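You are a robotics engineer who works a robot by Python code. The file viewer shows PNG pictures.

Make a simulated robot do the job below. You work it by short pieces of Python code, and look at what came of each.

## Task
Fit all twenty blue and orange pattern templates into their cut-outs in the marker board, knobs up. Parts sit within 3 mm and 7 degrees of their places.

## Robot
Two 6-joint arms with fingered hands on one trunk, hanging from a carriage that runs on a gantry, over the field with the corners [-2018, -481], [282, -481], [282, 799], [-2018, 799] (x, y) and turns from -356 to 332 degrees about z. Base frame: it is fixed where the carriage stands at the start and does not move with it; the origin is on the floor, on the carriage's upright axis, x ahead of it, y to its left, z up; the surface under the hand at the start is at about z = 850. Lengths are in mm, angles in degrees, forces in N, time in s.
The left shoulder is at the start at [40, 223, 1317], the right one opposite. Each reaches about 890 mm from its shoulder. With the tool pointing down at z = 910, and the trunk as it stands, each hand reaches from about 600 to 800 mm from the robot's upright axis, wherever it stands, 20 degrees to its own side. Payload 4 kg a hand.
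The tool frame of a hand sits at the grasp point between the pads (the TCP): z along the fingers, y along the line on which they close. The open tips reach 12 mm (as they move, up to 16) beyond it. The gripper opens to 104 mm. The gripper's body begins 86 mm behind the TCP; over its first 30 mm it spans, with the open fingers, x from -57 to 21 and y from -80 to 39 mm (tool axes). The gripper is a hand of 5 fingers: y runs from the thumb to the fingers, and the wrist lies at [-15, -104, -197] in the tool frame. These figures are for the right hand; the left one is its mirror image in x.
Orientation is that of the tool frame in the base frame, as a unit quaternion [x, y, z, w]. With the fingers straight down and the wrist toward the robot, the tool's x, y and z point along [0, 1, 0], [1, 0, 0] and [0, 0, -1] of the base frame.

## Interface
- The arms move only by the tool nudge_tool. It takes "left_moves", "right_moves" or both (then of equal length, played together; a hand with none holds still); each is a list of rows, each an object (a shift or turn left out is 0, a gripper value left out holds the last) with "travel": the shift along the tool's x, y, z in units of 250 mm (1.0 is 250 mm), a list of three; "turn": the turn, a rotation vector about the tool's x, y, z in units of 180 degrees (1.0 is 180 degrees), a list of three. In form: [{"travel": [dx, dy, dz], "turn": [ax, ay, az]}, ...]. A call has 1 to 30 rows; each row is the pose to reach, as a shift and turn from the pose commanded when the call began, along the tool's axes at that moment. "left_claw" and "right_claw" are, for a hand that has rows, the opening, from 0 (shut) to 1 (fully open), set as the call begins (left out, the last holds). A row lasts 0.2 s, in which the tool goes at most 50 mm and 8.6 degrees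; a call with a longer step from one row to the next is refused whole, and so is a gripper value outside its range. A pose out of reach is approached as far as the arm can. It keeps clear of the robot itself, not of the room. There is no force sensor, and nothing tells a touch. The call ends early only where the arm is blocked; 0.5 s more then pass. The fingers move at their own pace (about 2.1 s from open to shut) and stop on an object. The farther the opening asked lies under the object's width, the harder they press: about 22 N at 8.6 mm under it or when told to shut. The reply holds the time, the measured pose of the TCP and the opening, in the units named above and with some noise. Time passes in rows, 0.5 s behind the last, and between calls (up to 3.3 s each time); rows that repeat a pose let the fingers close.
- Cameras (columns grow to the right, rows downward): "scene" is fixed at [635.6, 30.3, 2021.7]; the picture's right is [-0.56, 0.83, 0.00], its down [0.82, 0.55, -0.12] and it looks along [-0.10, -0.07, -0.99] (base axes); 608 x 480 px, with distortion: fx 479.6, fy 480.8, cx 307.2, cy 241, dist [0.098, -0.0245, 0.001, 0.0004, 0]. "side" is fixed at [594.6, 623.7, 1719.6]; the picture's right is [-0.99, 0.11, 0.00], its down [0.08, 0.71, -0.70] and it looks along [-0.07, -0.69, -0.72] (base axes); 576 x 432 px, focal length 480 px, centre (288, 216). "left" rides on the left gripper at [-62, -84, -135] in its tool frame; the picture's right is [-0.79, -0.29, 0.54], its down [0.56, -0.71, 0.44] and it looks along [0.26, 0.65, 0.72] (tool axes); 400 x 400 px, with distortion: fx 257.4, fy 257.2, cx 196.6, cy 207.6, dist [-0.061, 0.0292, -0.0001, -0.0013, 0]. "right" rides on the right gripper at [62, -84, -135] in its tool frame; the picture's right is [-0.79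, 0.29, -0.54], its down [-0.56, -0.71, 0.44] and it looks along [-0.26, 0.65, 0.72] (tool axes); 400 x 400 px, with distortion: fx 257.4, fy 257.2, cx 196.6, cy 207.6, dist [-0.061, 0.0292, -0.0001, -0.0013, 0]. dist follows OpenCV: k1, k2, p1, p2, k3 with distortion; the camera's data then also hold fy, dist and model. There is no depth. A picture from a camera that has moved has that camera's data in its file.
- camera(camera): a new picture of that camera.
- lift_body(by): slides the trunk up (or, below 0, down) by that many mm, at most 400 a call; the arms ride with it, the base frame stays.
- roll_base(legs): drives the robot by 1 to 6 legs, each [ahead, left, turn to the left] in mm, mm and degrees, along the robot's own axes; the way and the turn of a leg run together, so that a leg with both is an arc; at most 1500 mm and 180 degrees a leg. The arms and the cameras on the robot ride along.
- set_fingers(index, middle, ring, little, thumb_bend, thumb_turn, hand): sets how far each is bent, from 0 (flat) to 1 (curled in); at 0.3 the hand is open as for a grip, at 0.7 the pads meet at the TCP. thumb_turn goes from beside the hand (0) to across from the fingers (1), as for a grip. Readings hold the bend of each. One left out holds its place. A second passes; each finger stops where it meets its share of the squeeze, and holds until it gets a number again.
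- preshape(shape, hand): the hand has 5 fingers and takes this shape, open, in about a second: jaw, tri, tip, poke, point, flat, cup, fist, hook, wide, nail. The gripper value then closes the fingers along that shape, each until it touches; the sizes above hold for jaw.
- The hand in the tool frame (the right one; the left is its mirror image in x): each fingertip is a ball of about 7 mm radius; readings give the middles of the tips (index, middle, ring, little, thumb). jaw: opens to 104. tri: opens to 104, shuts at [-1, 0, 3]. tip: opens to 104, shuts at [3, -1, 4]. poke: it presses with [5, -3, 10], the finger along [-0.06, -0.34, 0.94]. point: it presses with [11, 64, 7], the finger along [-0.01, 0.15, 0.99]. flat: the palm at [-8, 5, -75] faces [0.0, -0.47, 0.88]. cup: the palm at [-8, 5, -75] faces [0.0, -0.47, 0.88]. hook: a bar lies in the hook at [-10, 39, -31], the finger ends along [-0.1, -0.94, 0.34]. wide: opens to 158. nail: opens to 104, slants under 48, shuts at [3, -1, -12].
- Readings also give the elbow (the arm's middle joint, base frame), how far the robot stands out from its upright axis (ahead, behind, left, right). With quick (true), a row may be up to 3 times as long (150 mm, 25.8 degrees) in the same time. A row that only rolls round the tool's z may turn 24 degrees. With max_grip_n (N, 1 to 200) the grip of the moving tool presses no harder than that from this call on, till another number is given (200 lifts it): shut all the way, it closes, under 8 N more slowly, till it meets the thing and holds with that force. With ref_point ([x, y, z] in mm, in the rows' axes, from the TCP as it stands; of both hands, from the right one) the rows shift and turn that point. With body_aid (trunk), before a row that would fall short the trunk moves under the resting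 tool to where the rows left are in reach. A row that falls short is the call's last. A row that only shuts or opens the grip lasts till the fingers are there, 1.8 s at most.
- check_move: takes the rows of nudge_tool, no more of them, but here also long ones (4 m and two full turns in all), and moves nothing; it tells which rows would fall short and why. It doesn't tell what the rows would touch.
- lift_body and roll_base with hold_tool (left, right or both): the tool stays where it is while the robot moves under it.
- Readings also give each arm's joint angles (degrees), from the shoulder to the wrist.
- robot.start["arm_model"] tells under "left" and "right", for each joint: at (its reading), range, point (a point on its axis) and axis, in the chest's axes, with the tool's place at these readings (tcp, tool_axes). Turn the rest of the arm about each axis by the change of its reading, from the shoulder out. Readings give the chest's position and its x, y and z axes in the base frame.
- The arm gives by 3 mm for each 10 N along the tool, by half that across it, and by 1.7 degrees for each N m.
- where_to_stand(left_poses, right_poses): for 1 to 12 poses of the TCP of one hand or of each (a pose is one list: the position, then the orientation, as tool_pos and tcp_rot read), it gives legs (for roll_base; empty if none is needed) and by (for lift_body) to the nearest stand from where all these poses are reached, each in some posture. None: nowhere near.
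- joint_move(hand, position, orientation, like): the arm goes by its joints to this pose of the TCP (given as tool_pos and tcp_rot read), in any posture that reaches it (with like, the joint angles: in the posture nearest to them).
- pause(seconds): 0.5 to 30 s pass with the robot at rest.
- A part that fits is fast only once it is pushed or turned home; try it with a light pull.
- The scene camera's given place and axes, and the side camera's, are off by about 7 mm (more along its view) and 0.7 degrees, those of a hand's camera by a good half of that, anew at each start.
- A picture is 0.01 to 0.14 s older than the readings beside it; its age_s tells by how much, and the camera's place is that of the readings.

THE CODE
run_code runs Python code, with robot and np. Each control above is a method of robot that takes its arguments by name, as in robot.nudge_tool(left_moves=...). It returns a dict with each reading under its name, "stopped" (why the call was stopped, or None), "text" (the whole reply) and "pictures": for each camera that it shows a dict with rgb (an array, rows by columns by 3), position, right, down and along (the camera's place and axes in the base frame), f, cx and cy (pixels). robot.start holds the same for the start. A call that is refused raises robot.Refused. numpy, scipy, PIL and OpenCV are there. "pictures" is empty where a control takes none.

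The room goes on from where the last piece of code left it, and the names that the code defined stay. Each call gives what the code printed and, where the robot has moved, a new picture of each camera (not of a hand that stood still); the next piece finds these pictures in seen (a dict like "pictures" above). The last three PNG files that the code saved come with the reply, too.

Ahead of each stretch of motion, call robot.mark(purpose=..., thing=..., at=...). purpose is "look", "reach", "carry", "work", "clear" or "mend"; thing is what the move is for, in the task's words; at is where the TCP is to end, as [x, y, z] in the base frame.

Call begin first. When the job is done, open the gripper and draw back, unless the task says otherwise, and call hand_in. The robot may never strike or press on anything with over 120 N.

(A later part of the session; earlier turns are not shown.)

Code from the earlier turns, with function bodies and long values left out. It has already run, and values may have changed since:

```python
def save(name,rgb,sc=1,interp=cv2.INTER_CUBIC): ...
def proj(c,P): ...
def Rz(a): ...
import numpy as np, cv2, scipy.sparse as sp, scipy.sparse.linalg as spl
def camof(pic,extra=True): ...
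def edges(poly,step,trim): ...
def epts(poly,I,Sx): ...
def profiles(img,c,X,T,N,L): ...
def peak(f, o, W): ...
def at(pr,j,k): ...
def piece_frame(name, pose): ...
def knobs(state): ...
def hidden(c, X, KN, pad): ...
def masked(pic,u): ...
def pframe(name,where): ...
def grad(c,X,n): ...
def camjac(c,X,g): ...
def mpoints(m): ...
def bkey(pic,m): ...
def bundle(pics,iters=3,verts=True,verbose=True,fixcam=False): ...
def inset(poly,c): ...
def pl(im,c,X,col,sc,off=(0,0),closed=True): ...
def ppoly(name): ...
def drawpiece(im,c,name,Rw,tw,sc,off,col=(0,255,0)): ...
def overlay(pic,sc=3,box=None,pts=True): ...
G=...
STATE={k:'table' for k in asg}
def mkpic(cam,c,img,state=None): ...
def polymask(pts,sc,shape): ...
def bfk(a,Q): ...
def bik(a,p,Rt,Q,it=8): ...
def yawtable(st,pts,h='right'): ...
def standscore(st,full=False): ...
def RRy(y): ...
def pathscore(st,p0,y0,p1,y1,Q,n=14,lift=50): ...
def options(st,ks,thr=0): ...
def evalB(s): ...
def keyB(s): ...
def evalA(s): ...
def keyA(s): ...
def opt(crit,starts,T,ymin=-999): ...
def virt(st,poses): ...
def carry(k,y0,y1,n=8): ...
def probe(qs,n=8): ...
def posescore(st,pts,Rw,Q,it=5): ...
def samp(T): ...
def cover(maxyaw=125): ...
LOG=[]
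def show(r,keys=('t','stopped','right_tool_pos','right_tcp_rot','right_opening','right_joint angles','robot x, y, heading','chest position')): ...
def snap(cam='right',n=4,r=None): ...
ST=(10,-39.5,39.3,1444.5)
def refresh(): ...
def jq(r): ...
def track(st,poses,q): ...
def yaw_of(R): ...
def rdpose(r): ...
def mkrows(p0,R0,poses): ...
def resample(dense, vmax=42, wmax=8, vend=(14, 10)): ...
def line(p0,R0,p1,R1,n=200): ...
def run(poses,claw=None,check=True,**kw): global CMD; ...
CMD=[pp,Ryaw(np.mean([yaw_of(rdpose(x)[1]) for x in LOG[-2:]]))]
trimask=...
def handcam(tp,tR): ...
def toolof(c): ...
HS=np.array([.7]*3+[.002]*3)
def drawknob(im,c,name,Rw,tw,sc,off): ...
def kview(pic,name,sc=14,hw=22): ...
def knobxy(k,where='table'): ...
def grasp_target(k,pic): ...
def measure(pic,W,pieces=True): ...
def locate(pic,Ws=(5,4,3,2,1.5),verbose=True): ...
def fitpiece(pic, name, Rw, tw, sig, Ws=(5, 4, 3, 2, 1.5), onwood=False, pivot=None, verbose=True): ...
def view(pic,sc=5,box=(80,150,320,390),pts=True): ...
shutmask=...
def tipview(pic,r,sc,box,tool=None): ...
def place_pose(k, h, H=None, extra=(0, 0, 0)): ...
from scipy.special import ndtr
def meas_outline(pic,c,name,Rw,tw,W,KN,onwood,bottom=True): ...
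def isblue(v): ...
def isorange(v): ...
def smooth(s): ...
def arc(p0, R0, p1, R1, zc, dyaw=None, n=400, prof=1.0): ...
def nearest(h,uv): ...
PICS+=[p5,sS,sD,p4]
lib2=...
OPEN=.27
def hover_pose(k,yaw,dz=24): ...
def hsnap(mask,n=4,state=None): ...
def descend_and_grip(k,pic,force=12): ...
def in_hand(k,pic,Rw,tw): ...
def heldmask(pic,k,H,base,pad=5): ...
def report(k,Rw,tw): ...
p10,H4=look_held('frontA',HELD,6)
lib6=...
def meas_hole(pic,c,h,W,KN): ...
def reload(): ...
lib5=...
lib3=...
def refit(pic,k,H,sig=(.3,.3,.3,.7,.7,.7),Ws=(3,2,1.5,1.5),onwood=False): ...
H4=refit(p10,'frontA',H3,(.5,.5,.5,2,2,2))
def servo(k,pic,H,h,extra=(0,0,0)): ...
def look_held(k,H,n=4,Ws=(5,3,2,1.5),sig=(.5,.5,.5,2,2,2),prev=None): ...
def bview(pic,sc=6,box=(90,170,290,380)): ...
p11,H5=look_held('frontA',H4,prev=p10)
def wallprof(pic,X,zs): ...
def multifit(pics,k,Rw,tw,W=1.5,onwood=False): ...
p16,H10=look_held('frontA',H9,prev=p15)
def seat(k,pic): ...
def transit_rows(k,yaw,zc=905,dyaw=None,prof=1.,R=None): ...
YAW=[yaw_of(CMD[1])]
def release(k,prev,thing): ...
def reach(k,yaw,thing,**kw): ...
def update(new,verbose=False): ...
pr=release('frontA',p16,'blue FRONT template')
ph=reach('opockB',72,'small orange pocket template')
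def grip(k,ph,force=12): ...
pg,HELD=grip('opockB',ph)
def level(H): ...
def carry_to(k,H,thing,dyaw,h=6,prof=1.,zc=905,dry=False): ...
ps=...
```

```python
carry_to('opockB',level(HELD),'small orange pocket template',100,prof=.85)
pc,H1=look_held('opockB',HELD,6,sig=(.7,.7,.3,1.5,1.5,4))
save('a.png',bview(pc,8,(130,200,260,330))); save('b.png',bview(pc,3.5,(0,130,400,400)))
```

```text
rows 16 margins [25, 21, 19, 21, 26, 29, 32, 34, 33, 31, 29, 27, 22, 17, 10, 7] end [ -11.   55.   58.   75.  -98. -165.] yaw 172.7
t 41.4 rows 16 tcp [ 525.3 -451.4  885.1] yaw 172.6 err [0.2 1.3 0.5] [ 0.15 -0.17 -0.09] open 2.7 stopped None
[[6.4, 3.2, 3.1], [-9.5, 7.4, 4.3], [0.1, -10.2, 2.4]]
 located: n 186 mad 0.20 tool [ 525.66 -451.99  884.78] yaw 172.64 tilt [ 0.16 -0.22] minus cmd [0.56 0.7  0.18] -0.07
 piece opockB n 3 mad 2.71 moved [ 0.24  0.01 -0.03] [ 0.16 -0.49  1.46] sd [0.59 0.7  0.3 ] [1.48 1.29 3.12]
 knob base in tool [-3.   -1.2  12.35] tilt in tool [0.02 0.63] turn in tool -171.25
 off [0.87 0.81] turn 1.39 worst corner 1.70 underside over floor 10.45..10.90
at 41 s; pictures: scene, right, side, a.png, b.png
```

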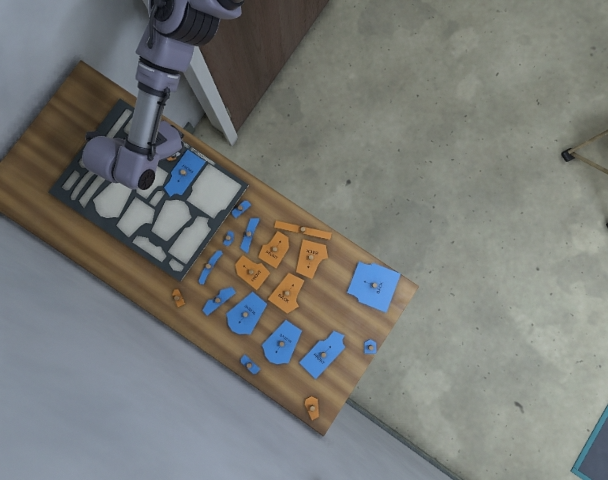

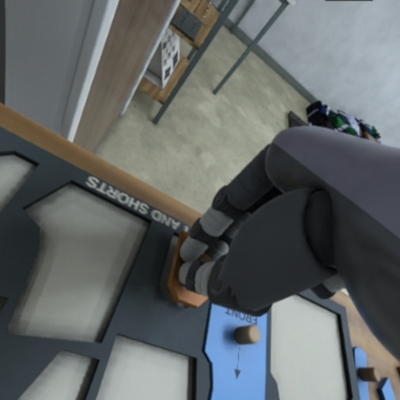

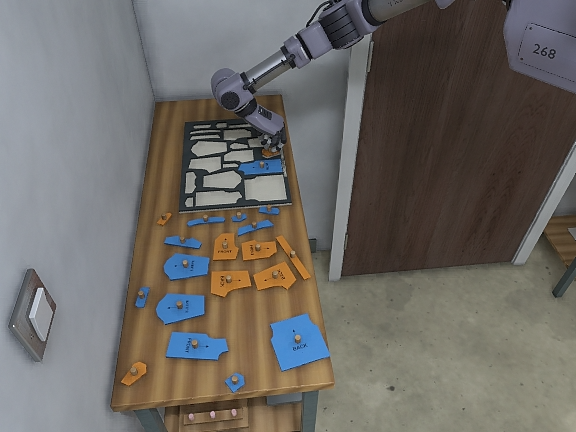

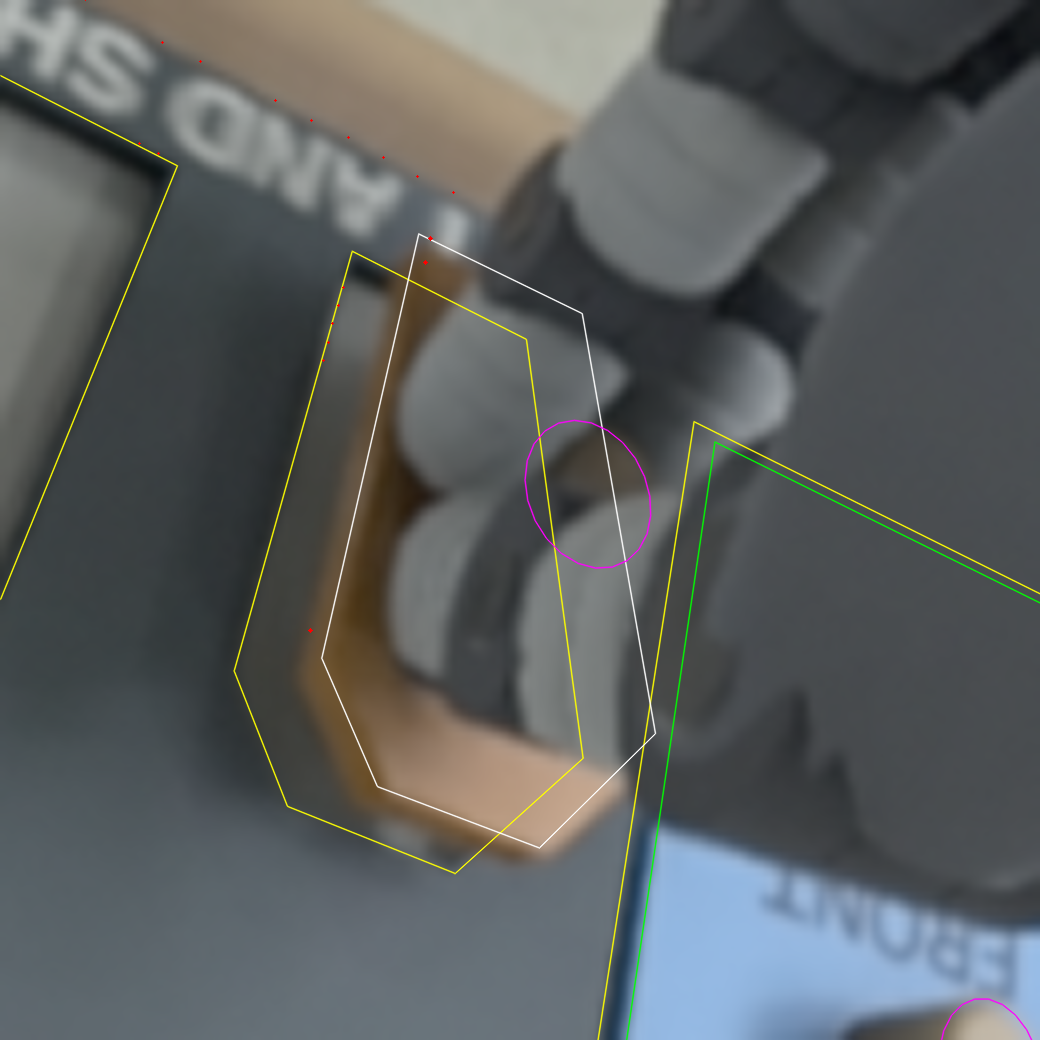

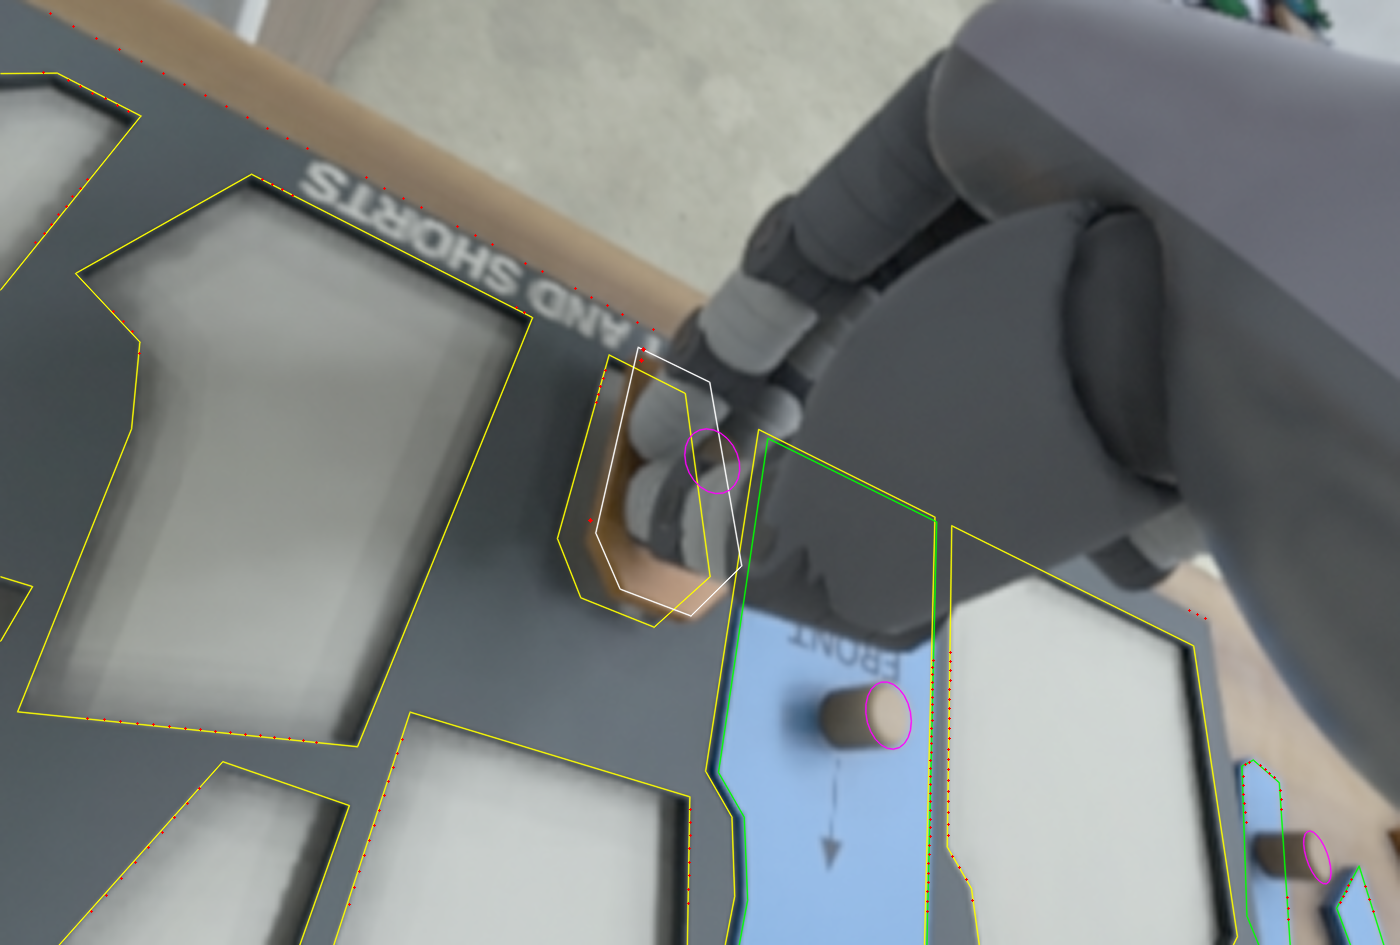

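```python
lib7=r'''
def meas_sil(pic,c,name,Rw,tw,W,KN):
    # silhouette of a held template by its colour alone (the board and the fingers are grey)
    h=G['hole'][name]; poly=G['H'][h]; px=np.linalg.norm(c['position']-tw)/c['f']; sb=1.25
    I,Sx=edges(poly,1.2,2.); p,t,n=epts(poly,I,Sx); z=np.zeros((len(p),1))
    p=p-G['cen'][h]-G['cl']*n; N=np.c_[n,z]@Rw.T; T=np.c_[t,z]@Rw.T
    Xt=np.c_[p,z+G['th']]@Rw.T+tw; vis=np.clip(Xt[:,2]-(G['zt']+G['hf']+G['hd'])+1.2,1.2,G['th'])
    Xb=np.c_[p,G['th']-vis]@Rw.T+tw
    u,ni,o,pr,_=profiles(pic['img'],c,Xt,T,N,W+10); band=np.clip(((proj(c,Xb)-u)*ni).sum(1),0,5.5); sg=1 if G['orange'][name] else -1
    ok=(u[:,0]>W+5)&(u[:,0]<394-W)&(u[:,1]>W+5)&(u[:,1]<394-W)
    ch=sg*(pr[...,0]-pr[...,2]); sat=ch/(pr.sum(2)+30)
    jb=np.clip(np.arange(len(o))[None]+np.round(band*4).astype(int)[:,None],0,len(o)-1)
    x,g,o1,j=peak(-np.take_along_axis(sat,jb,1),o,W); ok&=o1&(g>.02)
    d=o[None]-x[:,None]; m0=2.2*sb; b=band[:,None]
    lin=255*(np.maximum(pr,0)/255)**1.5; cl=sg*(lin[...,0]-lin[...,2])
    win=((d>=np.minimum(-m0*0.6,b-m0-1))&(d<=b+m0+.7))*1.; x0=x.copy(); best=np.full(len(p),1e18); xs=x.copy(); amp=np.zeros(len(p)); E=[]; sh=np.arange(-1.5,1.51,.1)
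    for s in sh:
        z1=(d-s)/sb; P1=ndtr(z1); P2=ndtr(z1-b/sb); Bm=np.stack([1-P2,1-P1,P2],-1)*win[...,None]
        A=np.einsum('nmi,nmj->nij',Bm,Bm)+np.diag([1e-6,.15,1e-6]); co=np.linalg.solve(A,np.einsum('nmi,nm->ni',Bm,cl)[...,None])[...,0]
        e=((np.einsum('nmi,ni->nm',Bm,co)-cl*win)**2).sum(1)+.15*co[:,1]**2; E.append(e); u_=e<best; best[u_]=e[u_]; xs[u_]=x0[u_]+s; amp[u_]=(co[:,0]-co[:,2]+np.where(band<1,co[:,1],0))[u_]
    si=at(sat,j+np.round(band*4).astype(int),-8); so=at(sat,j+np.round(band*4).astype(int),11)
    ok&=(np.abs(xs-x0)<1.4)&(si>so+.07)&(so<.11)&(si>.09)&(amp>4)
    um=u+ni*xs[:,None]; ok&=~masked(pic,um+ni*b)&~hidden(c,Xt,KN,1.5)
    w=np.clip(amp/np.maximum(np.sqrt(best/np.maximum(win.sum(1),1)),.6)/25,.25,.8)
    return dict(kind='piece',name=name,I=I[ok],S=Sx[ok],far=np.zeros(ok.sum(),bool),u=um[ok],n=ni[ok],w=w[ok],band=band[ok])
def meas_held(pic,c,name,Rw,tw,W,KN,onwood,bottom=False):
    a=meas_outline(pic,c,name,Rw,tw,W,KN,onwood)
    if onwood or pic['cam']!='right': return a
    b=meas_sil(pic,c,name,Rw,tw,W,KN); a['src']=np.zeros(len(a['I'])); b['src']=np.ones(len(b['I']))
    m=dict(a)
    for k in('I','S','far','u','n','w','band','src'): m[k]=np.concatenate([a[k],b[k]])
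    return m
'''
lib3=lib3.replace("m=meas_outline(pic,c,name,Rw,tw,W,KN,onwood,bottom=False); p,t,n","m=meas_held(pic,c,name,Rw,tw,W,KN,onwood); p,t,n")
def reload():
    for s in(lib2,lib3,lib5,lib6,lib7): exec(s,globals())
reload()
pc['sig']=HS; update([pc])
# check the two edge finders against each other on the first template
for pic,Hh in((p10,H4),(p11,H5)):
    locate(pic,(1.5,)); refit(pic,'frontA',[Hh[0],Hh[1]-Hh[0][:,2]],(.5,.5,.5,2,2,2)); m=pic['held'][3]
    print({(s,f):(int(((m['src']==s)&((m['band']>1)==f)).sum()),round(float(np.median(m['e'][(m['src']==s)&((m['band']>1)==f)])),2)) for s in(0,1) for f in(False,True)})
H1=refit(pc,'opockB',HELD,(.7,.7,.3,1.5,1.5,4),(4,3,2,1.5))
save('a.png',bview(pc,8,(130,200,260,330)))
```

```text
located: n 227 mad 0.09 tool [ 551.1  -398.04  886.71] yaw 120.23 tilt [ 1.32 -1.76] minus cmd [-0.5  -0.81 -0.22] -0.12
 piece frontA n 259 mad 0.15 moved [-0.03 -0.32  0.38] [ 0.09 -0.01 -0.04] sd [0.07 0.05 0.07] [0.1  0.14 0.09]
 knob base in tool [-3.68 -0.76 12.16] tilt in tool [-1.67  2.94] turn in tool -121.28
 off [-0.5  -1.42] turn -1.02 worst corner 2.64 underside over floor 10.90..14.67
{(0, False): (55, 0.04), (0, True): (58, -0.0), (1, False): (65, -0.06), (1, True): (81, -0.14)}
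 located: n 218 mad 0.11 tool [ 552.3  -396.81  879.08] yaw 121.31 tilt [ 0.06 -3.34] minus cmd [ 0.59 -0.38 -0.03] -0.11
 piece frontA n 201 mad 0.23 moved [ 0.07 -0.2   0.19] [ 0.12 -0.02 -0.02] sd [0.08 0.08 0.11] [0.12 0.17 0.13]
 knob base in tool [-3.95 -0.7  12.41] tilt in tool [-1.7   2.67] turn in tool -121.21
 off [1.25 0.58] turn 0.07 worst corner 1.43 underside over floor 4.79..5.16
{(0, False): (35, -0.01), (0, True): (68, -0.04), (1, False): (18, 0.01), (1, True): (80, -0.26)}
 piece opockB n 56 mad 0.08 moved [0.3  0.63 0.12] [ 2.28 -0.42  1.52] sd [0.13 0.15 0.27] [1.04 0.63 0.4 ]
 knob base in tool [-3.97 -1.12 12.2 ] tilt in tool [2.11 0.26] turn in tool -171.20
 off [0.79 1.96] turn 1.45 worst corner 2.72 underside over floor 10.07..11.60
at 41 s; pictures: a.png
```

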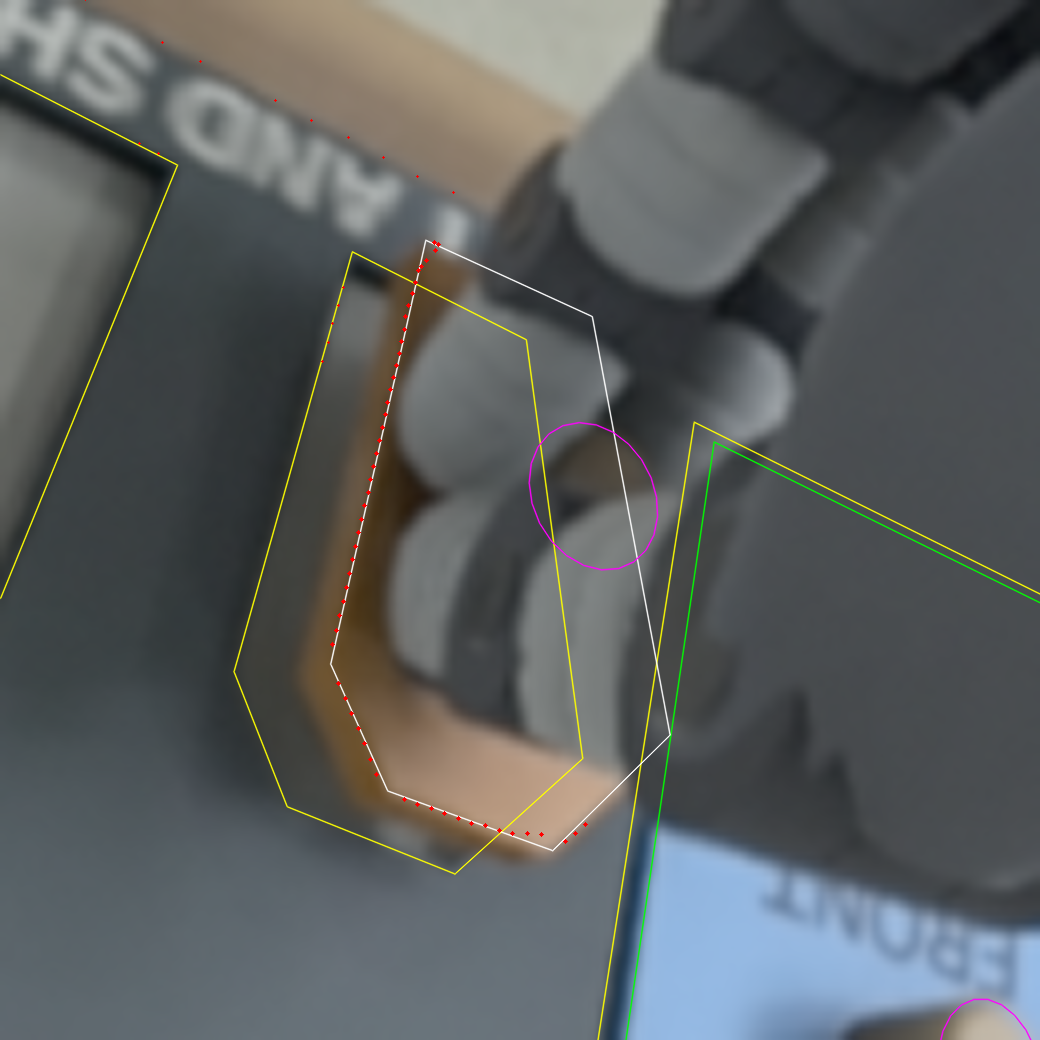

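```python
SMALL={'opockA','opockB','cuffA','cuffB','fly','pocket','flap'}
def status(k,pic):
    _,Rw,tw,_=pic['held']; p=ppoly(k); X=np.c_[p,0*p[:,0]]@Rw.T+tw; d=X[:,:2]-p-G['cen'][G['hole'][k]]; hh=X[:,2]-G['zt']-G['hf']
    return np.linalg.norm(d,axis=1).max(),hh.min(),hh.max(),tw[2]-G['zt']-G['hf']
def sigs(k): return (.4,.4,.25,.8,.8,2) if k in SMALL else (.5,.5,.4,1.5,1.5,2)
def eff(k,H): return level(H) if k in SMALL else H
def to_rim(k,pic,H):
    a,R=servo(k,pic,eff(k,H),G['hd']+1.3); run([(a+(CMD[0]-a)*[0,0,.3],R),(a,R)],check=False)
    return look_held(k,H,prev=pic,sig=sigs(k))
def set_in(k,pic,H):
    a,R=servo(k,pic,eff(k,H),G['hd']+1.0); b,_=servo(k,pic,eff(k,H),-.2)
    run([(a,R),(a+(b-a)*.45,R),(b,R)],check=False)
    return look_held(k,H,prev=pic,sig=sigs(k))
pd_,H2=to_rim('opockB',pc,H1)
if status('opockB',pd_)[0]<1.8: pe,H3=set_in('opockB',pd_,H2)
save('a.png',np.hstack([bview(p,6,(130,200,260,330)) for p in(pd_,pe)]))
```

```text
t 42.1 rows 2 tcp [ 524.8 -455.1  881.7] yaw 171.4 err [ 0.6 -0.5  2.1] [-0.09 -0.3   0.15] open 2.9 stopped None
 located: n 171 mad 0.11 tool [ 525.23 -454.38  879.81] yaw 171.61 tilt [-0.21  0.29] minus cmd [1.04 0.18 0.19] 0.35
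 piece opockB n 46 mad 0.25 moved [-0.25 -0.22  0.04] [ 0.68 -0.09  0.17] sd [0.14 0.13 0.23] [0.72 0.53 0.36]
 knob base in tool [-3.83 -0.9  12.16] tilt in tool [2.81 0.25] turn in tool -171.04
 off [ 0.53 -0.57] turn 0.57 worst corner 1.05 underside over floor 4.89..6.78
t 43.0 rows 3 tcp [ 523.4 -453.8  875.2] yaw 171.1 err [-0.3  0.3  1.6] [ 0.14 -0.07  0.39] open 3.2 stopped None
 located: n 161 mad 0.10 tool [ 523.96 -453.63  874.3 ] yaw 171.09 tilt [ 0.1  -0.12] minus cmd [0.28 0.43 0.73] 0.40
 piece opockB n 36 mad 0.20 moved [-0.    0.32  0.14] [ 0.3  -0.2  -1.37] sd [0.12 0.13 0.23] [0.68 0.69 0.41]
 knob base in tool [-4.21 -0.89 12.02] tilt in tool [3.12 0.48] turn in tool -172.41
 off [-0.73  0.68] turn -1.33 worst corner 1.63 underside over floor -0.57..1.64
at 43 s; pictures: scene, right, side, a.png
```

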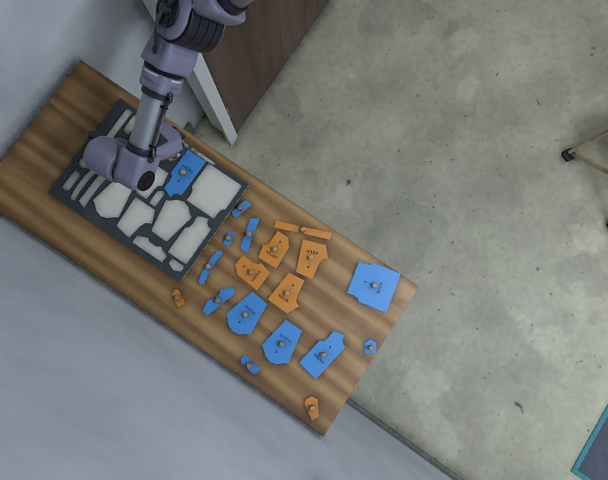

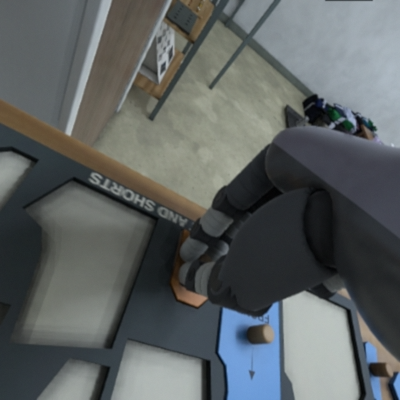

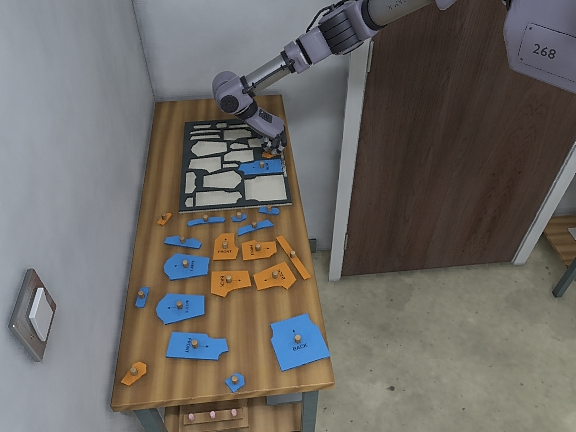

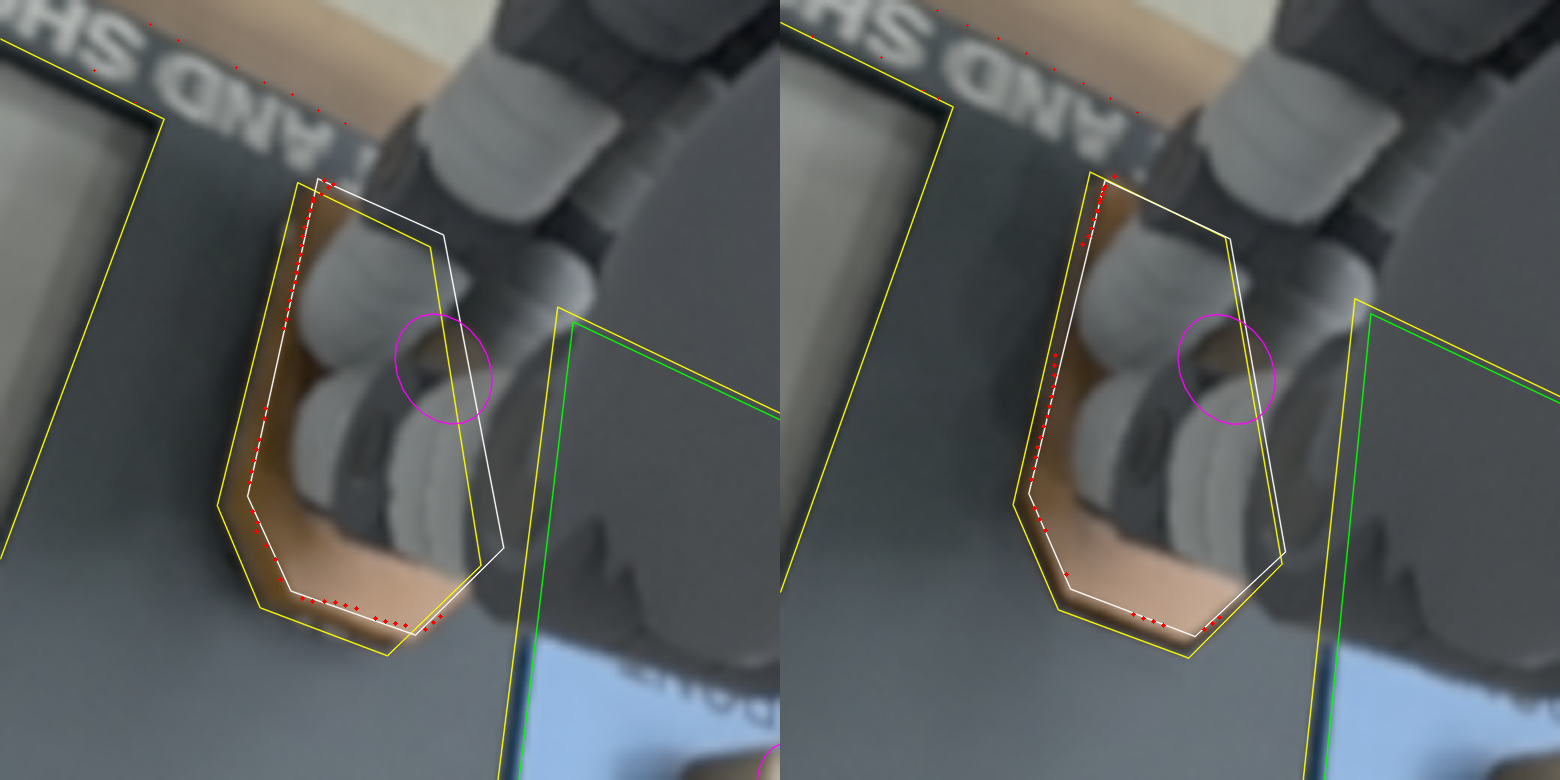

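```python
def look_held(k,H,n=4,Ws=(5,3,2,1.5),sig=None,prev=None):
    if k in SMALL: H=level(H)
    pic=hsnap(shutmask,n); pic['mask']=heldmask(pic,k,H,shutmask)
    if prev is not None: pic['d']=prev['d'].copy()
    locate(pic,Ws)
    return pic,refit(pic,k,H,sig or sigs(k),Ws=(5,3,2,1.5))
pr=release('opockB',pe,'small orange pocket template')
save('a.png',bview(pr,8,(130,200,260,330)))
if status('opockB',pr)[2]<2:
    ph=reach('back',78,'blue BACK template'); update([pr,ph]); save('b.png',bview(ph,4,(60,130,360,400)))
```

```text
t 44.6 rows 1 tcp [ 523.2 -453.9  874.9] yaw 171.1 err [-0.5  0.2  1.3] [ 0.13 -0.23  0.39] open 28.2 stopped None
 located: n 147 mad 0.14 tool [ 523.69 -453.81  874.02] yaw 171.10 tilt [ 0.04 -0.12] minus cmd [0.01 0.25 0.45] 0.42
 piece opockB n 41 mad 0.23 moved [-0.01  0.16  0.08] [ 0.04 -0.27  1.07] sd [0.83 0.35 0.8 ] [1.35 1.29 0.66]
 off [-0.67  0.85] turn -0.26 worst corner 1.20 underside over floor -0.04..0.20
path margin 9
t 48.6 rows 17 tcp [517.5 144.2 890.6] yaw 78.3 err [-1.6  1.2 -1.8] [-0.22  0.14  0.29] open 28.2 stopped None
 located: n 263 mad 0.10 tool [517.36 143.43 891.24] yaw 78.36 tilt [ 0.18 -0.04] minus cmd [-1.71  0.44 -1.14] 0.36
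at 49 s; pictures: scene, right, side, a.png, b.png
```

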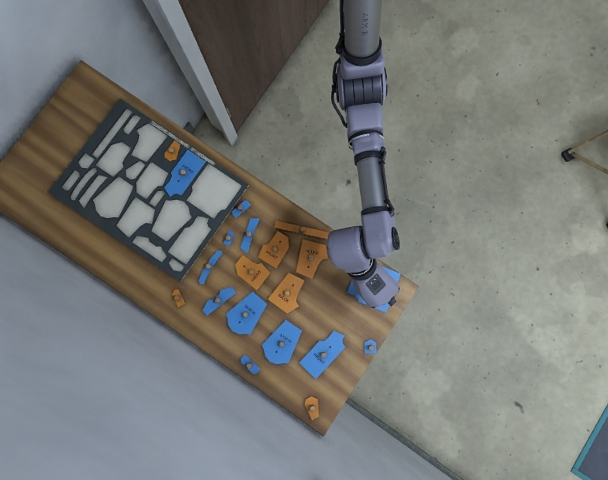

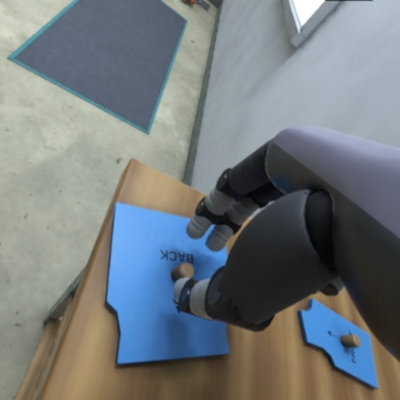

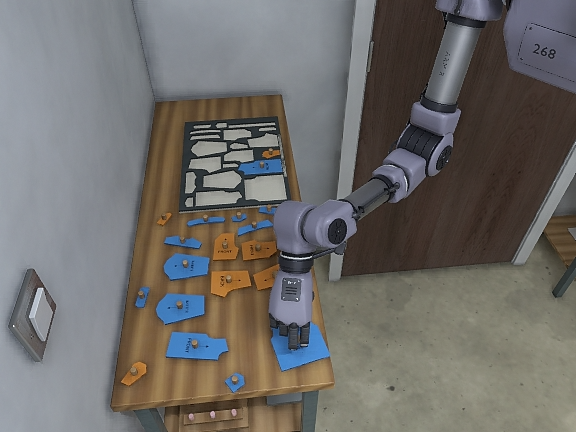

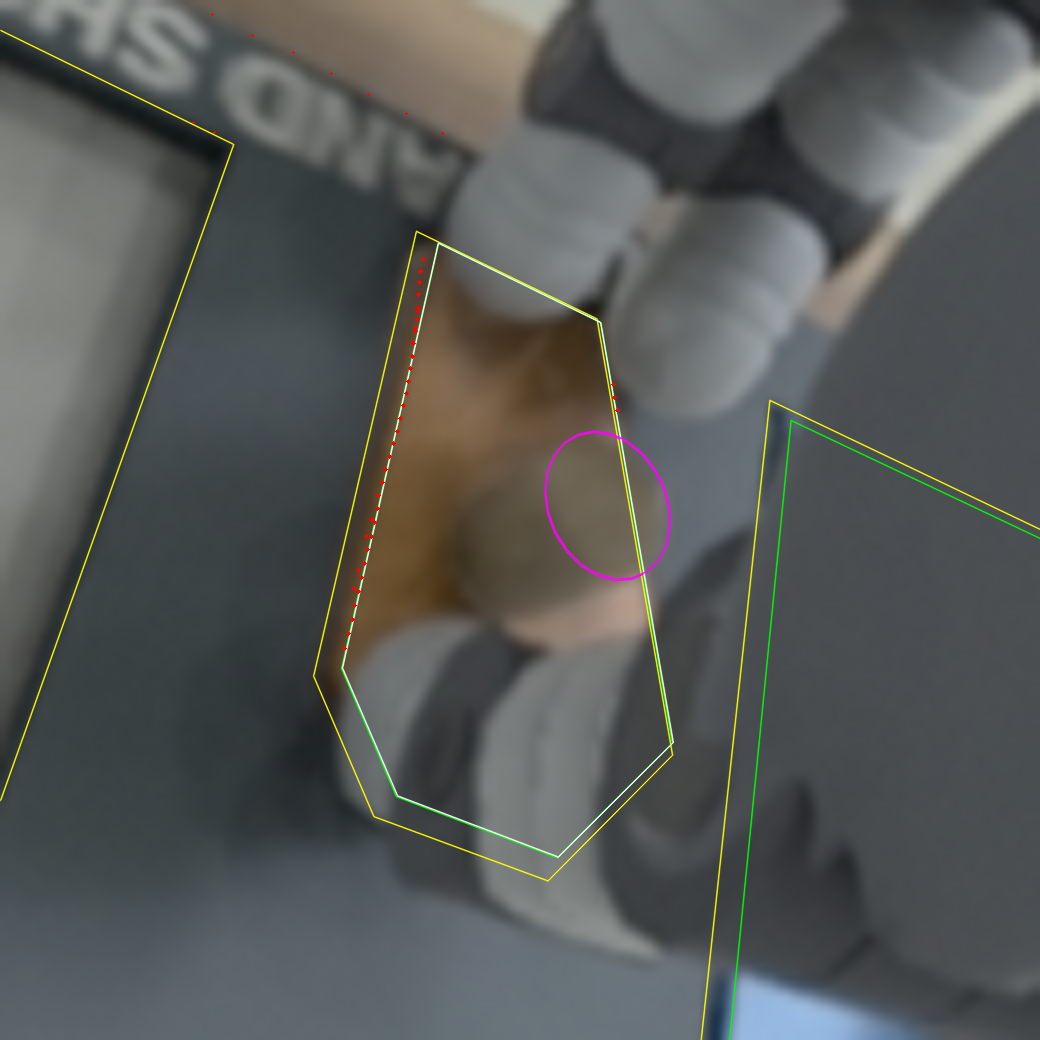

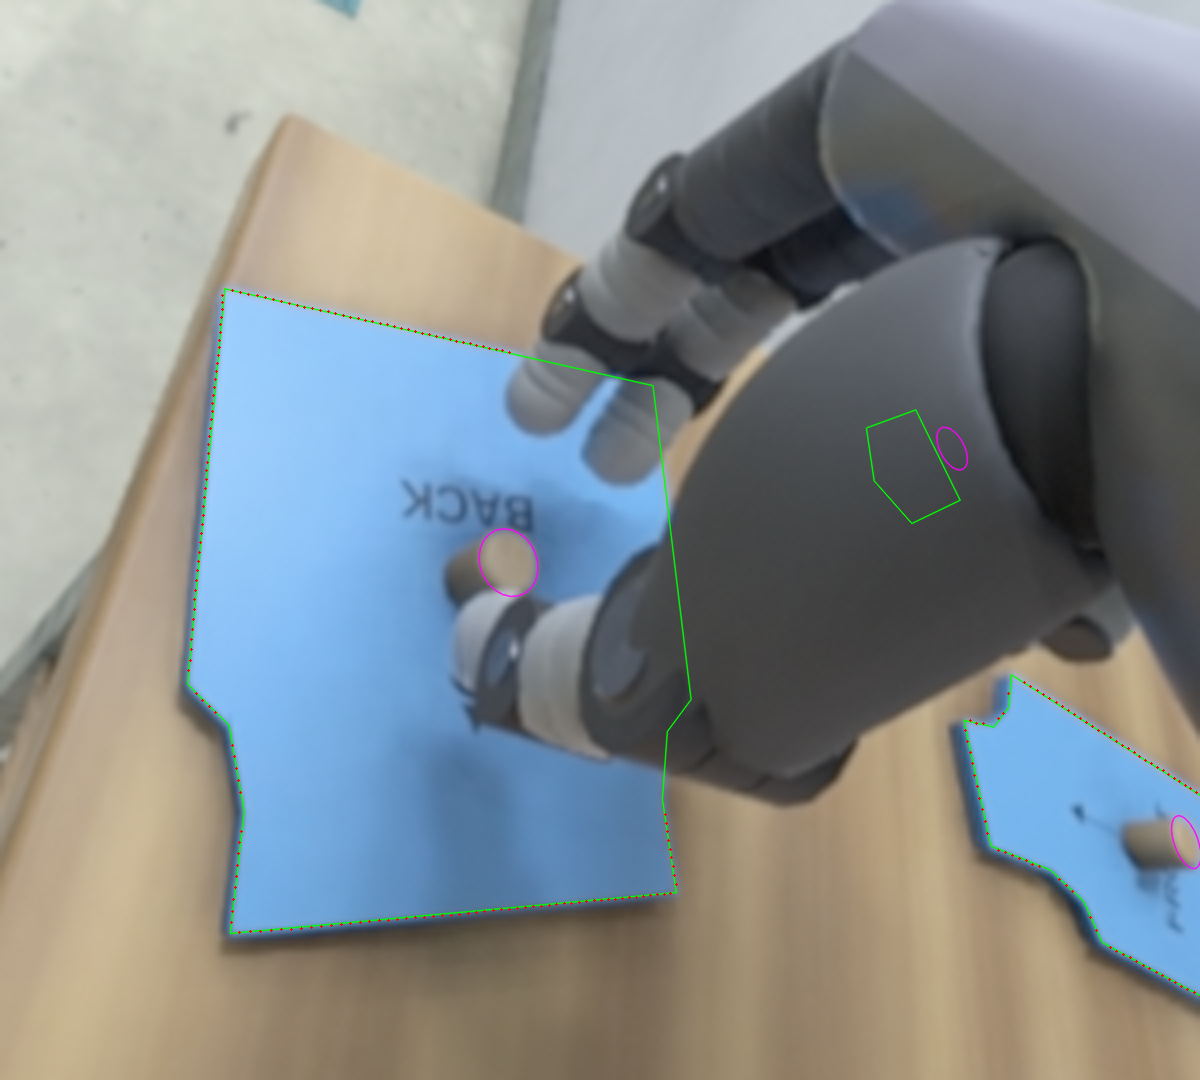

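```python
pg,HELD=grip('back',ph,14)
kb=HELD[1]+HELD[0]@[0,0,5]
assert np.linalg.norm(kb-[-3.5,-.5,12.3])<2.2
carry_to('back',level(HELD),'blue BACK template',80,h=8,zc=910)
pc,H1=look_held('back',HELD,4,sig=(.7,.7,.5,3,3,3))
save('a.png',np.hstack([bview(pg,3,(60,130,330,400)),bview(pc,3,(60,130,330,400))]))
```

```text
correction [  1.72  -0.42 -22.87]
t 49.7 rows 3 tcp [521.4 142.  868.7] yaw 78.4 err [ 0.6 -0.6 -0.8] [-0.22  0.14  0.41] open 28.2 stopped None
t 51.6 rows 1 tcp [521.  141.9 868.4] yaw 78.4 err [ 0.2 -0.7 -1.1] [-0.22  0.14  0.41] open 3.0 stopped None
[[5.4, 3.9, 3.8], [-9.9, 8.7, 3.3], [-0.1, -10.7, 2.7]]
 located: n 48 mad 0.07 tool [519.99 142.86 867.91] yaw 78.23 tilt [0.14 0.04] minus cmd [-0.81  0.3  -1.6 ] 0.23
 piece back n 170 mad 0.08 moved [ 1.61 -1.44 -0.14] [-0.01 -0.17 -0.22] sd [0.04 0.03 0.07] [0.12 0.09 0.04]
 knob base in tool [-3.87 -0.91 12.12] tilt in tool [ 0.29 -0.09] turn in tool -155.99
rows 15 margins [12, 13, 26, 34, 36, 35, 34, 32, 30, 28, 24, 21, 18, 16, 16] end [  -4.   49.   69.   79.  -99. -135.] yaw 156.0
t 55.1 rows 15 tcp [ 549.1 -314.3  887.1] yaw 155.9 err [0.4 0.  0.7] [-0.03  0.25 -0.07] open 3.0 stopped None
[[6.2, 3.0, 2.9], [-9.9, 8.7, 3.3], [0.6, -10.4, 1.8]]
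 located: n 224 mad 0.23 tool [ 549.2  -314.11  886.49] yaw 155.86 tilt [0.19 0.16] minus cmd [0.51 0.22 0.06] -0.13
 piece back n 205 mad 0.09 moved [-0.32  0.58 -0.31] [-1.9  -2.17  0.2 ] sd [0.02 0.05 0.07] [0.1  0.1  0.03]
 knob base in tool [-4.12 -0.84 12.42] tilt in tool [-0.56  2.66] turn in tool -155.76
 off [0.69 0.27] turn 0.11 worst corner 0.79 underside over floor 8.93..15.35
at 55 s; pictures: scene, right, side, a.png
```

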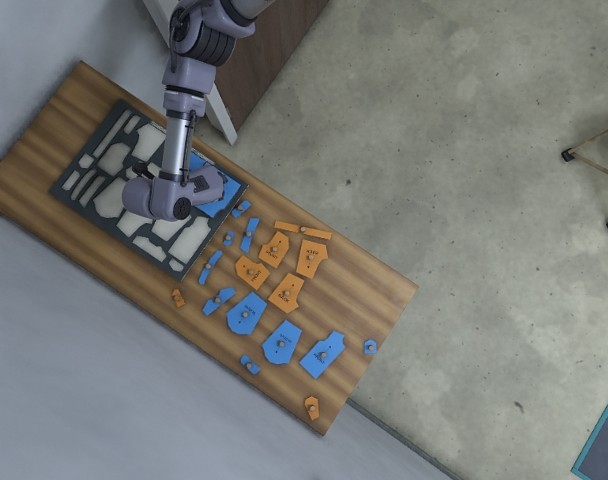

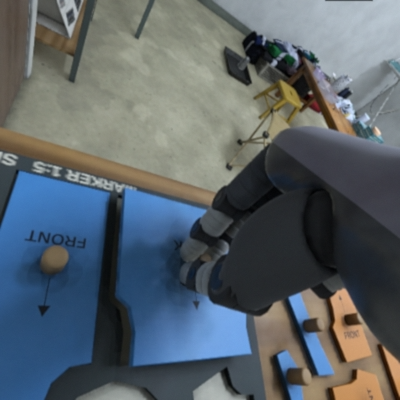

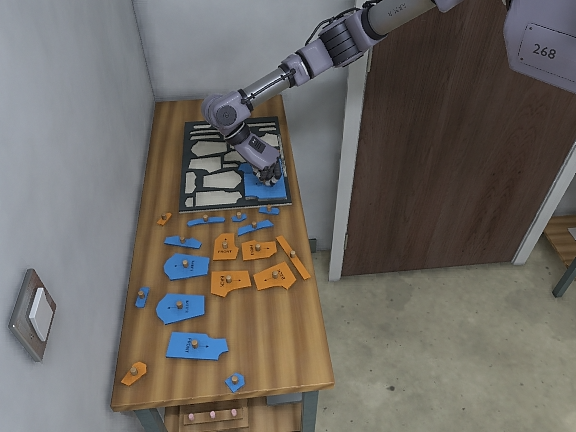

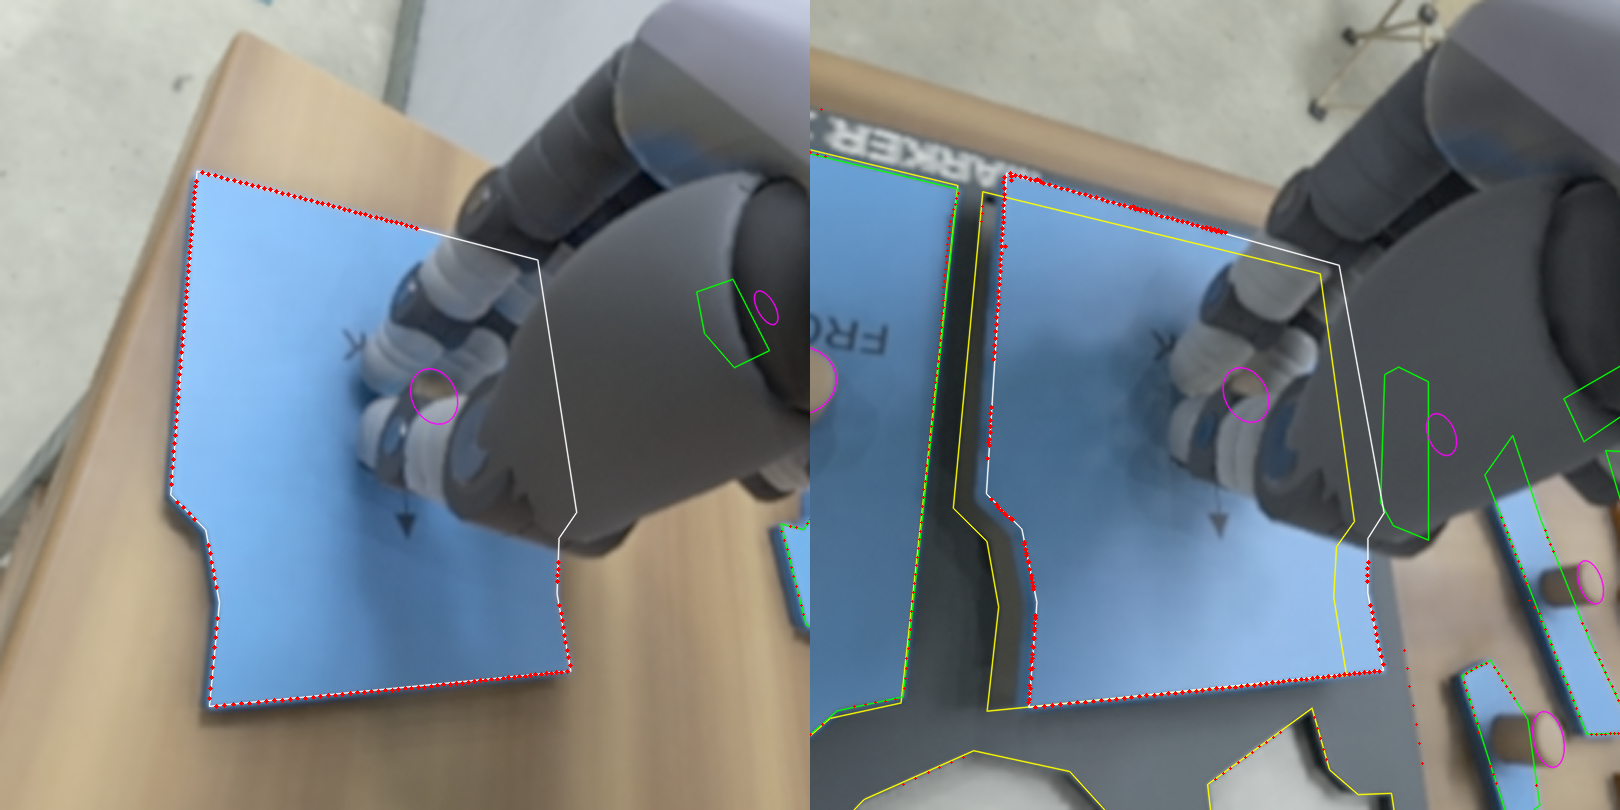

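```python
def finish(k,pc,H1,upd=True):
    if upd:
        pc['sig']=HS; update([pc]); H1=refit(pc,k,eff(k,H1),sigs(k))
    pd_,H2=to_rim(k,pc,H1); out=[pd_]
    w,lo,hi,mid=status(k,pd_)
    if w<2.0 and lo>3.2:
        pe,H2=set_in(k,pd_,H2); out.append(pe)
    return out,H2
out,H3=finish('back',pc,H1)
save('a.png',np.hstack([bview(p,3,(60,130,330,400)) for p in out]))
```

```text
piece back n 198 mad 0.08 moved [ 0.08 -0.09  0.14] [-0.05 -0.04  0.  ] sd [0.02 0.05 0.07] [0.1  0.1  0.03]
 knob base in tool [-4.07 -0.96 12.28] tilt in tool [-0.59  2.71] turn in tool -155.75
 off [0.67 0.1 ] turn 0.11 worst corner 0.75 underside over floor 8.93..15.52
t 56.0 rows 2 tcp [ 549.9 -315.   878.7] yaw 155.9 err [ 1.3 -0.  -1.1] [-0.12 -0.21  0.01] open 3.0 stopped None
 located: n 224 mad 0.14 tool [ 548.81 -315.35  879.45] yaw 155.88 tilt [ 1.94 -1.61] minus cmd [ 0.17 -0.39 -0.33] -0.04
 piece back n 227 mad 0.11 moved [-0.05  0.01 -0.06] [ 0.05 -0.13 -0.3 ] sd [0.02 0.05 0.07] [0.1  0.11 0.04]
 knob base in tool [-4.08 -0.92 12.34] tilt in tool [-0.49  2.81] turn in tool -156.05
 off [-0.09 -0.52] turn -0.22 worst corner 0.78 underside over floor 4.78..5.56
t 57.0 rows 3 tcp [ 548.  -314.8  874.7] yaw 156.5 err [-0.9 -0.4  0.3] [-0.03  0.09  0.37] open 3.0 stopped None
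 located: n 221 mad 0.14 tool [ 548.17 -314.67  874.63] yaw 156.40 tilt [ 2.58 -1.73] minus cmd [-0.7  -0.22  0.19] 0.26
 piece back n 236 mad 0.15 moved [0.01 0.06 0.02] [-0.15 -0.08  0.  ] sd [0.03 0.08 0.08] [0.12 0.13 0.04]
 knob base in tool [-4.12 -0.93 12.32] tilt in tool [-0.6   2.95] turn in tool -156.05
 off [-0.92  0.24] turn 0.30 worst corner 1.24 underside over floor 0.23..0.45
at 57 s; pictures: scene, right, side, a.png
```

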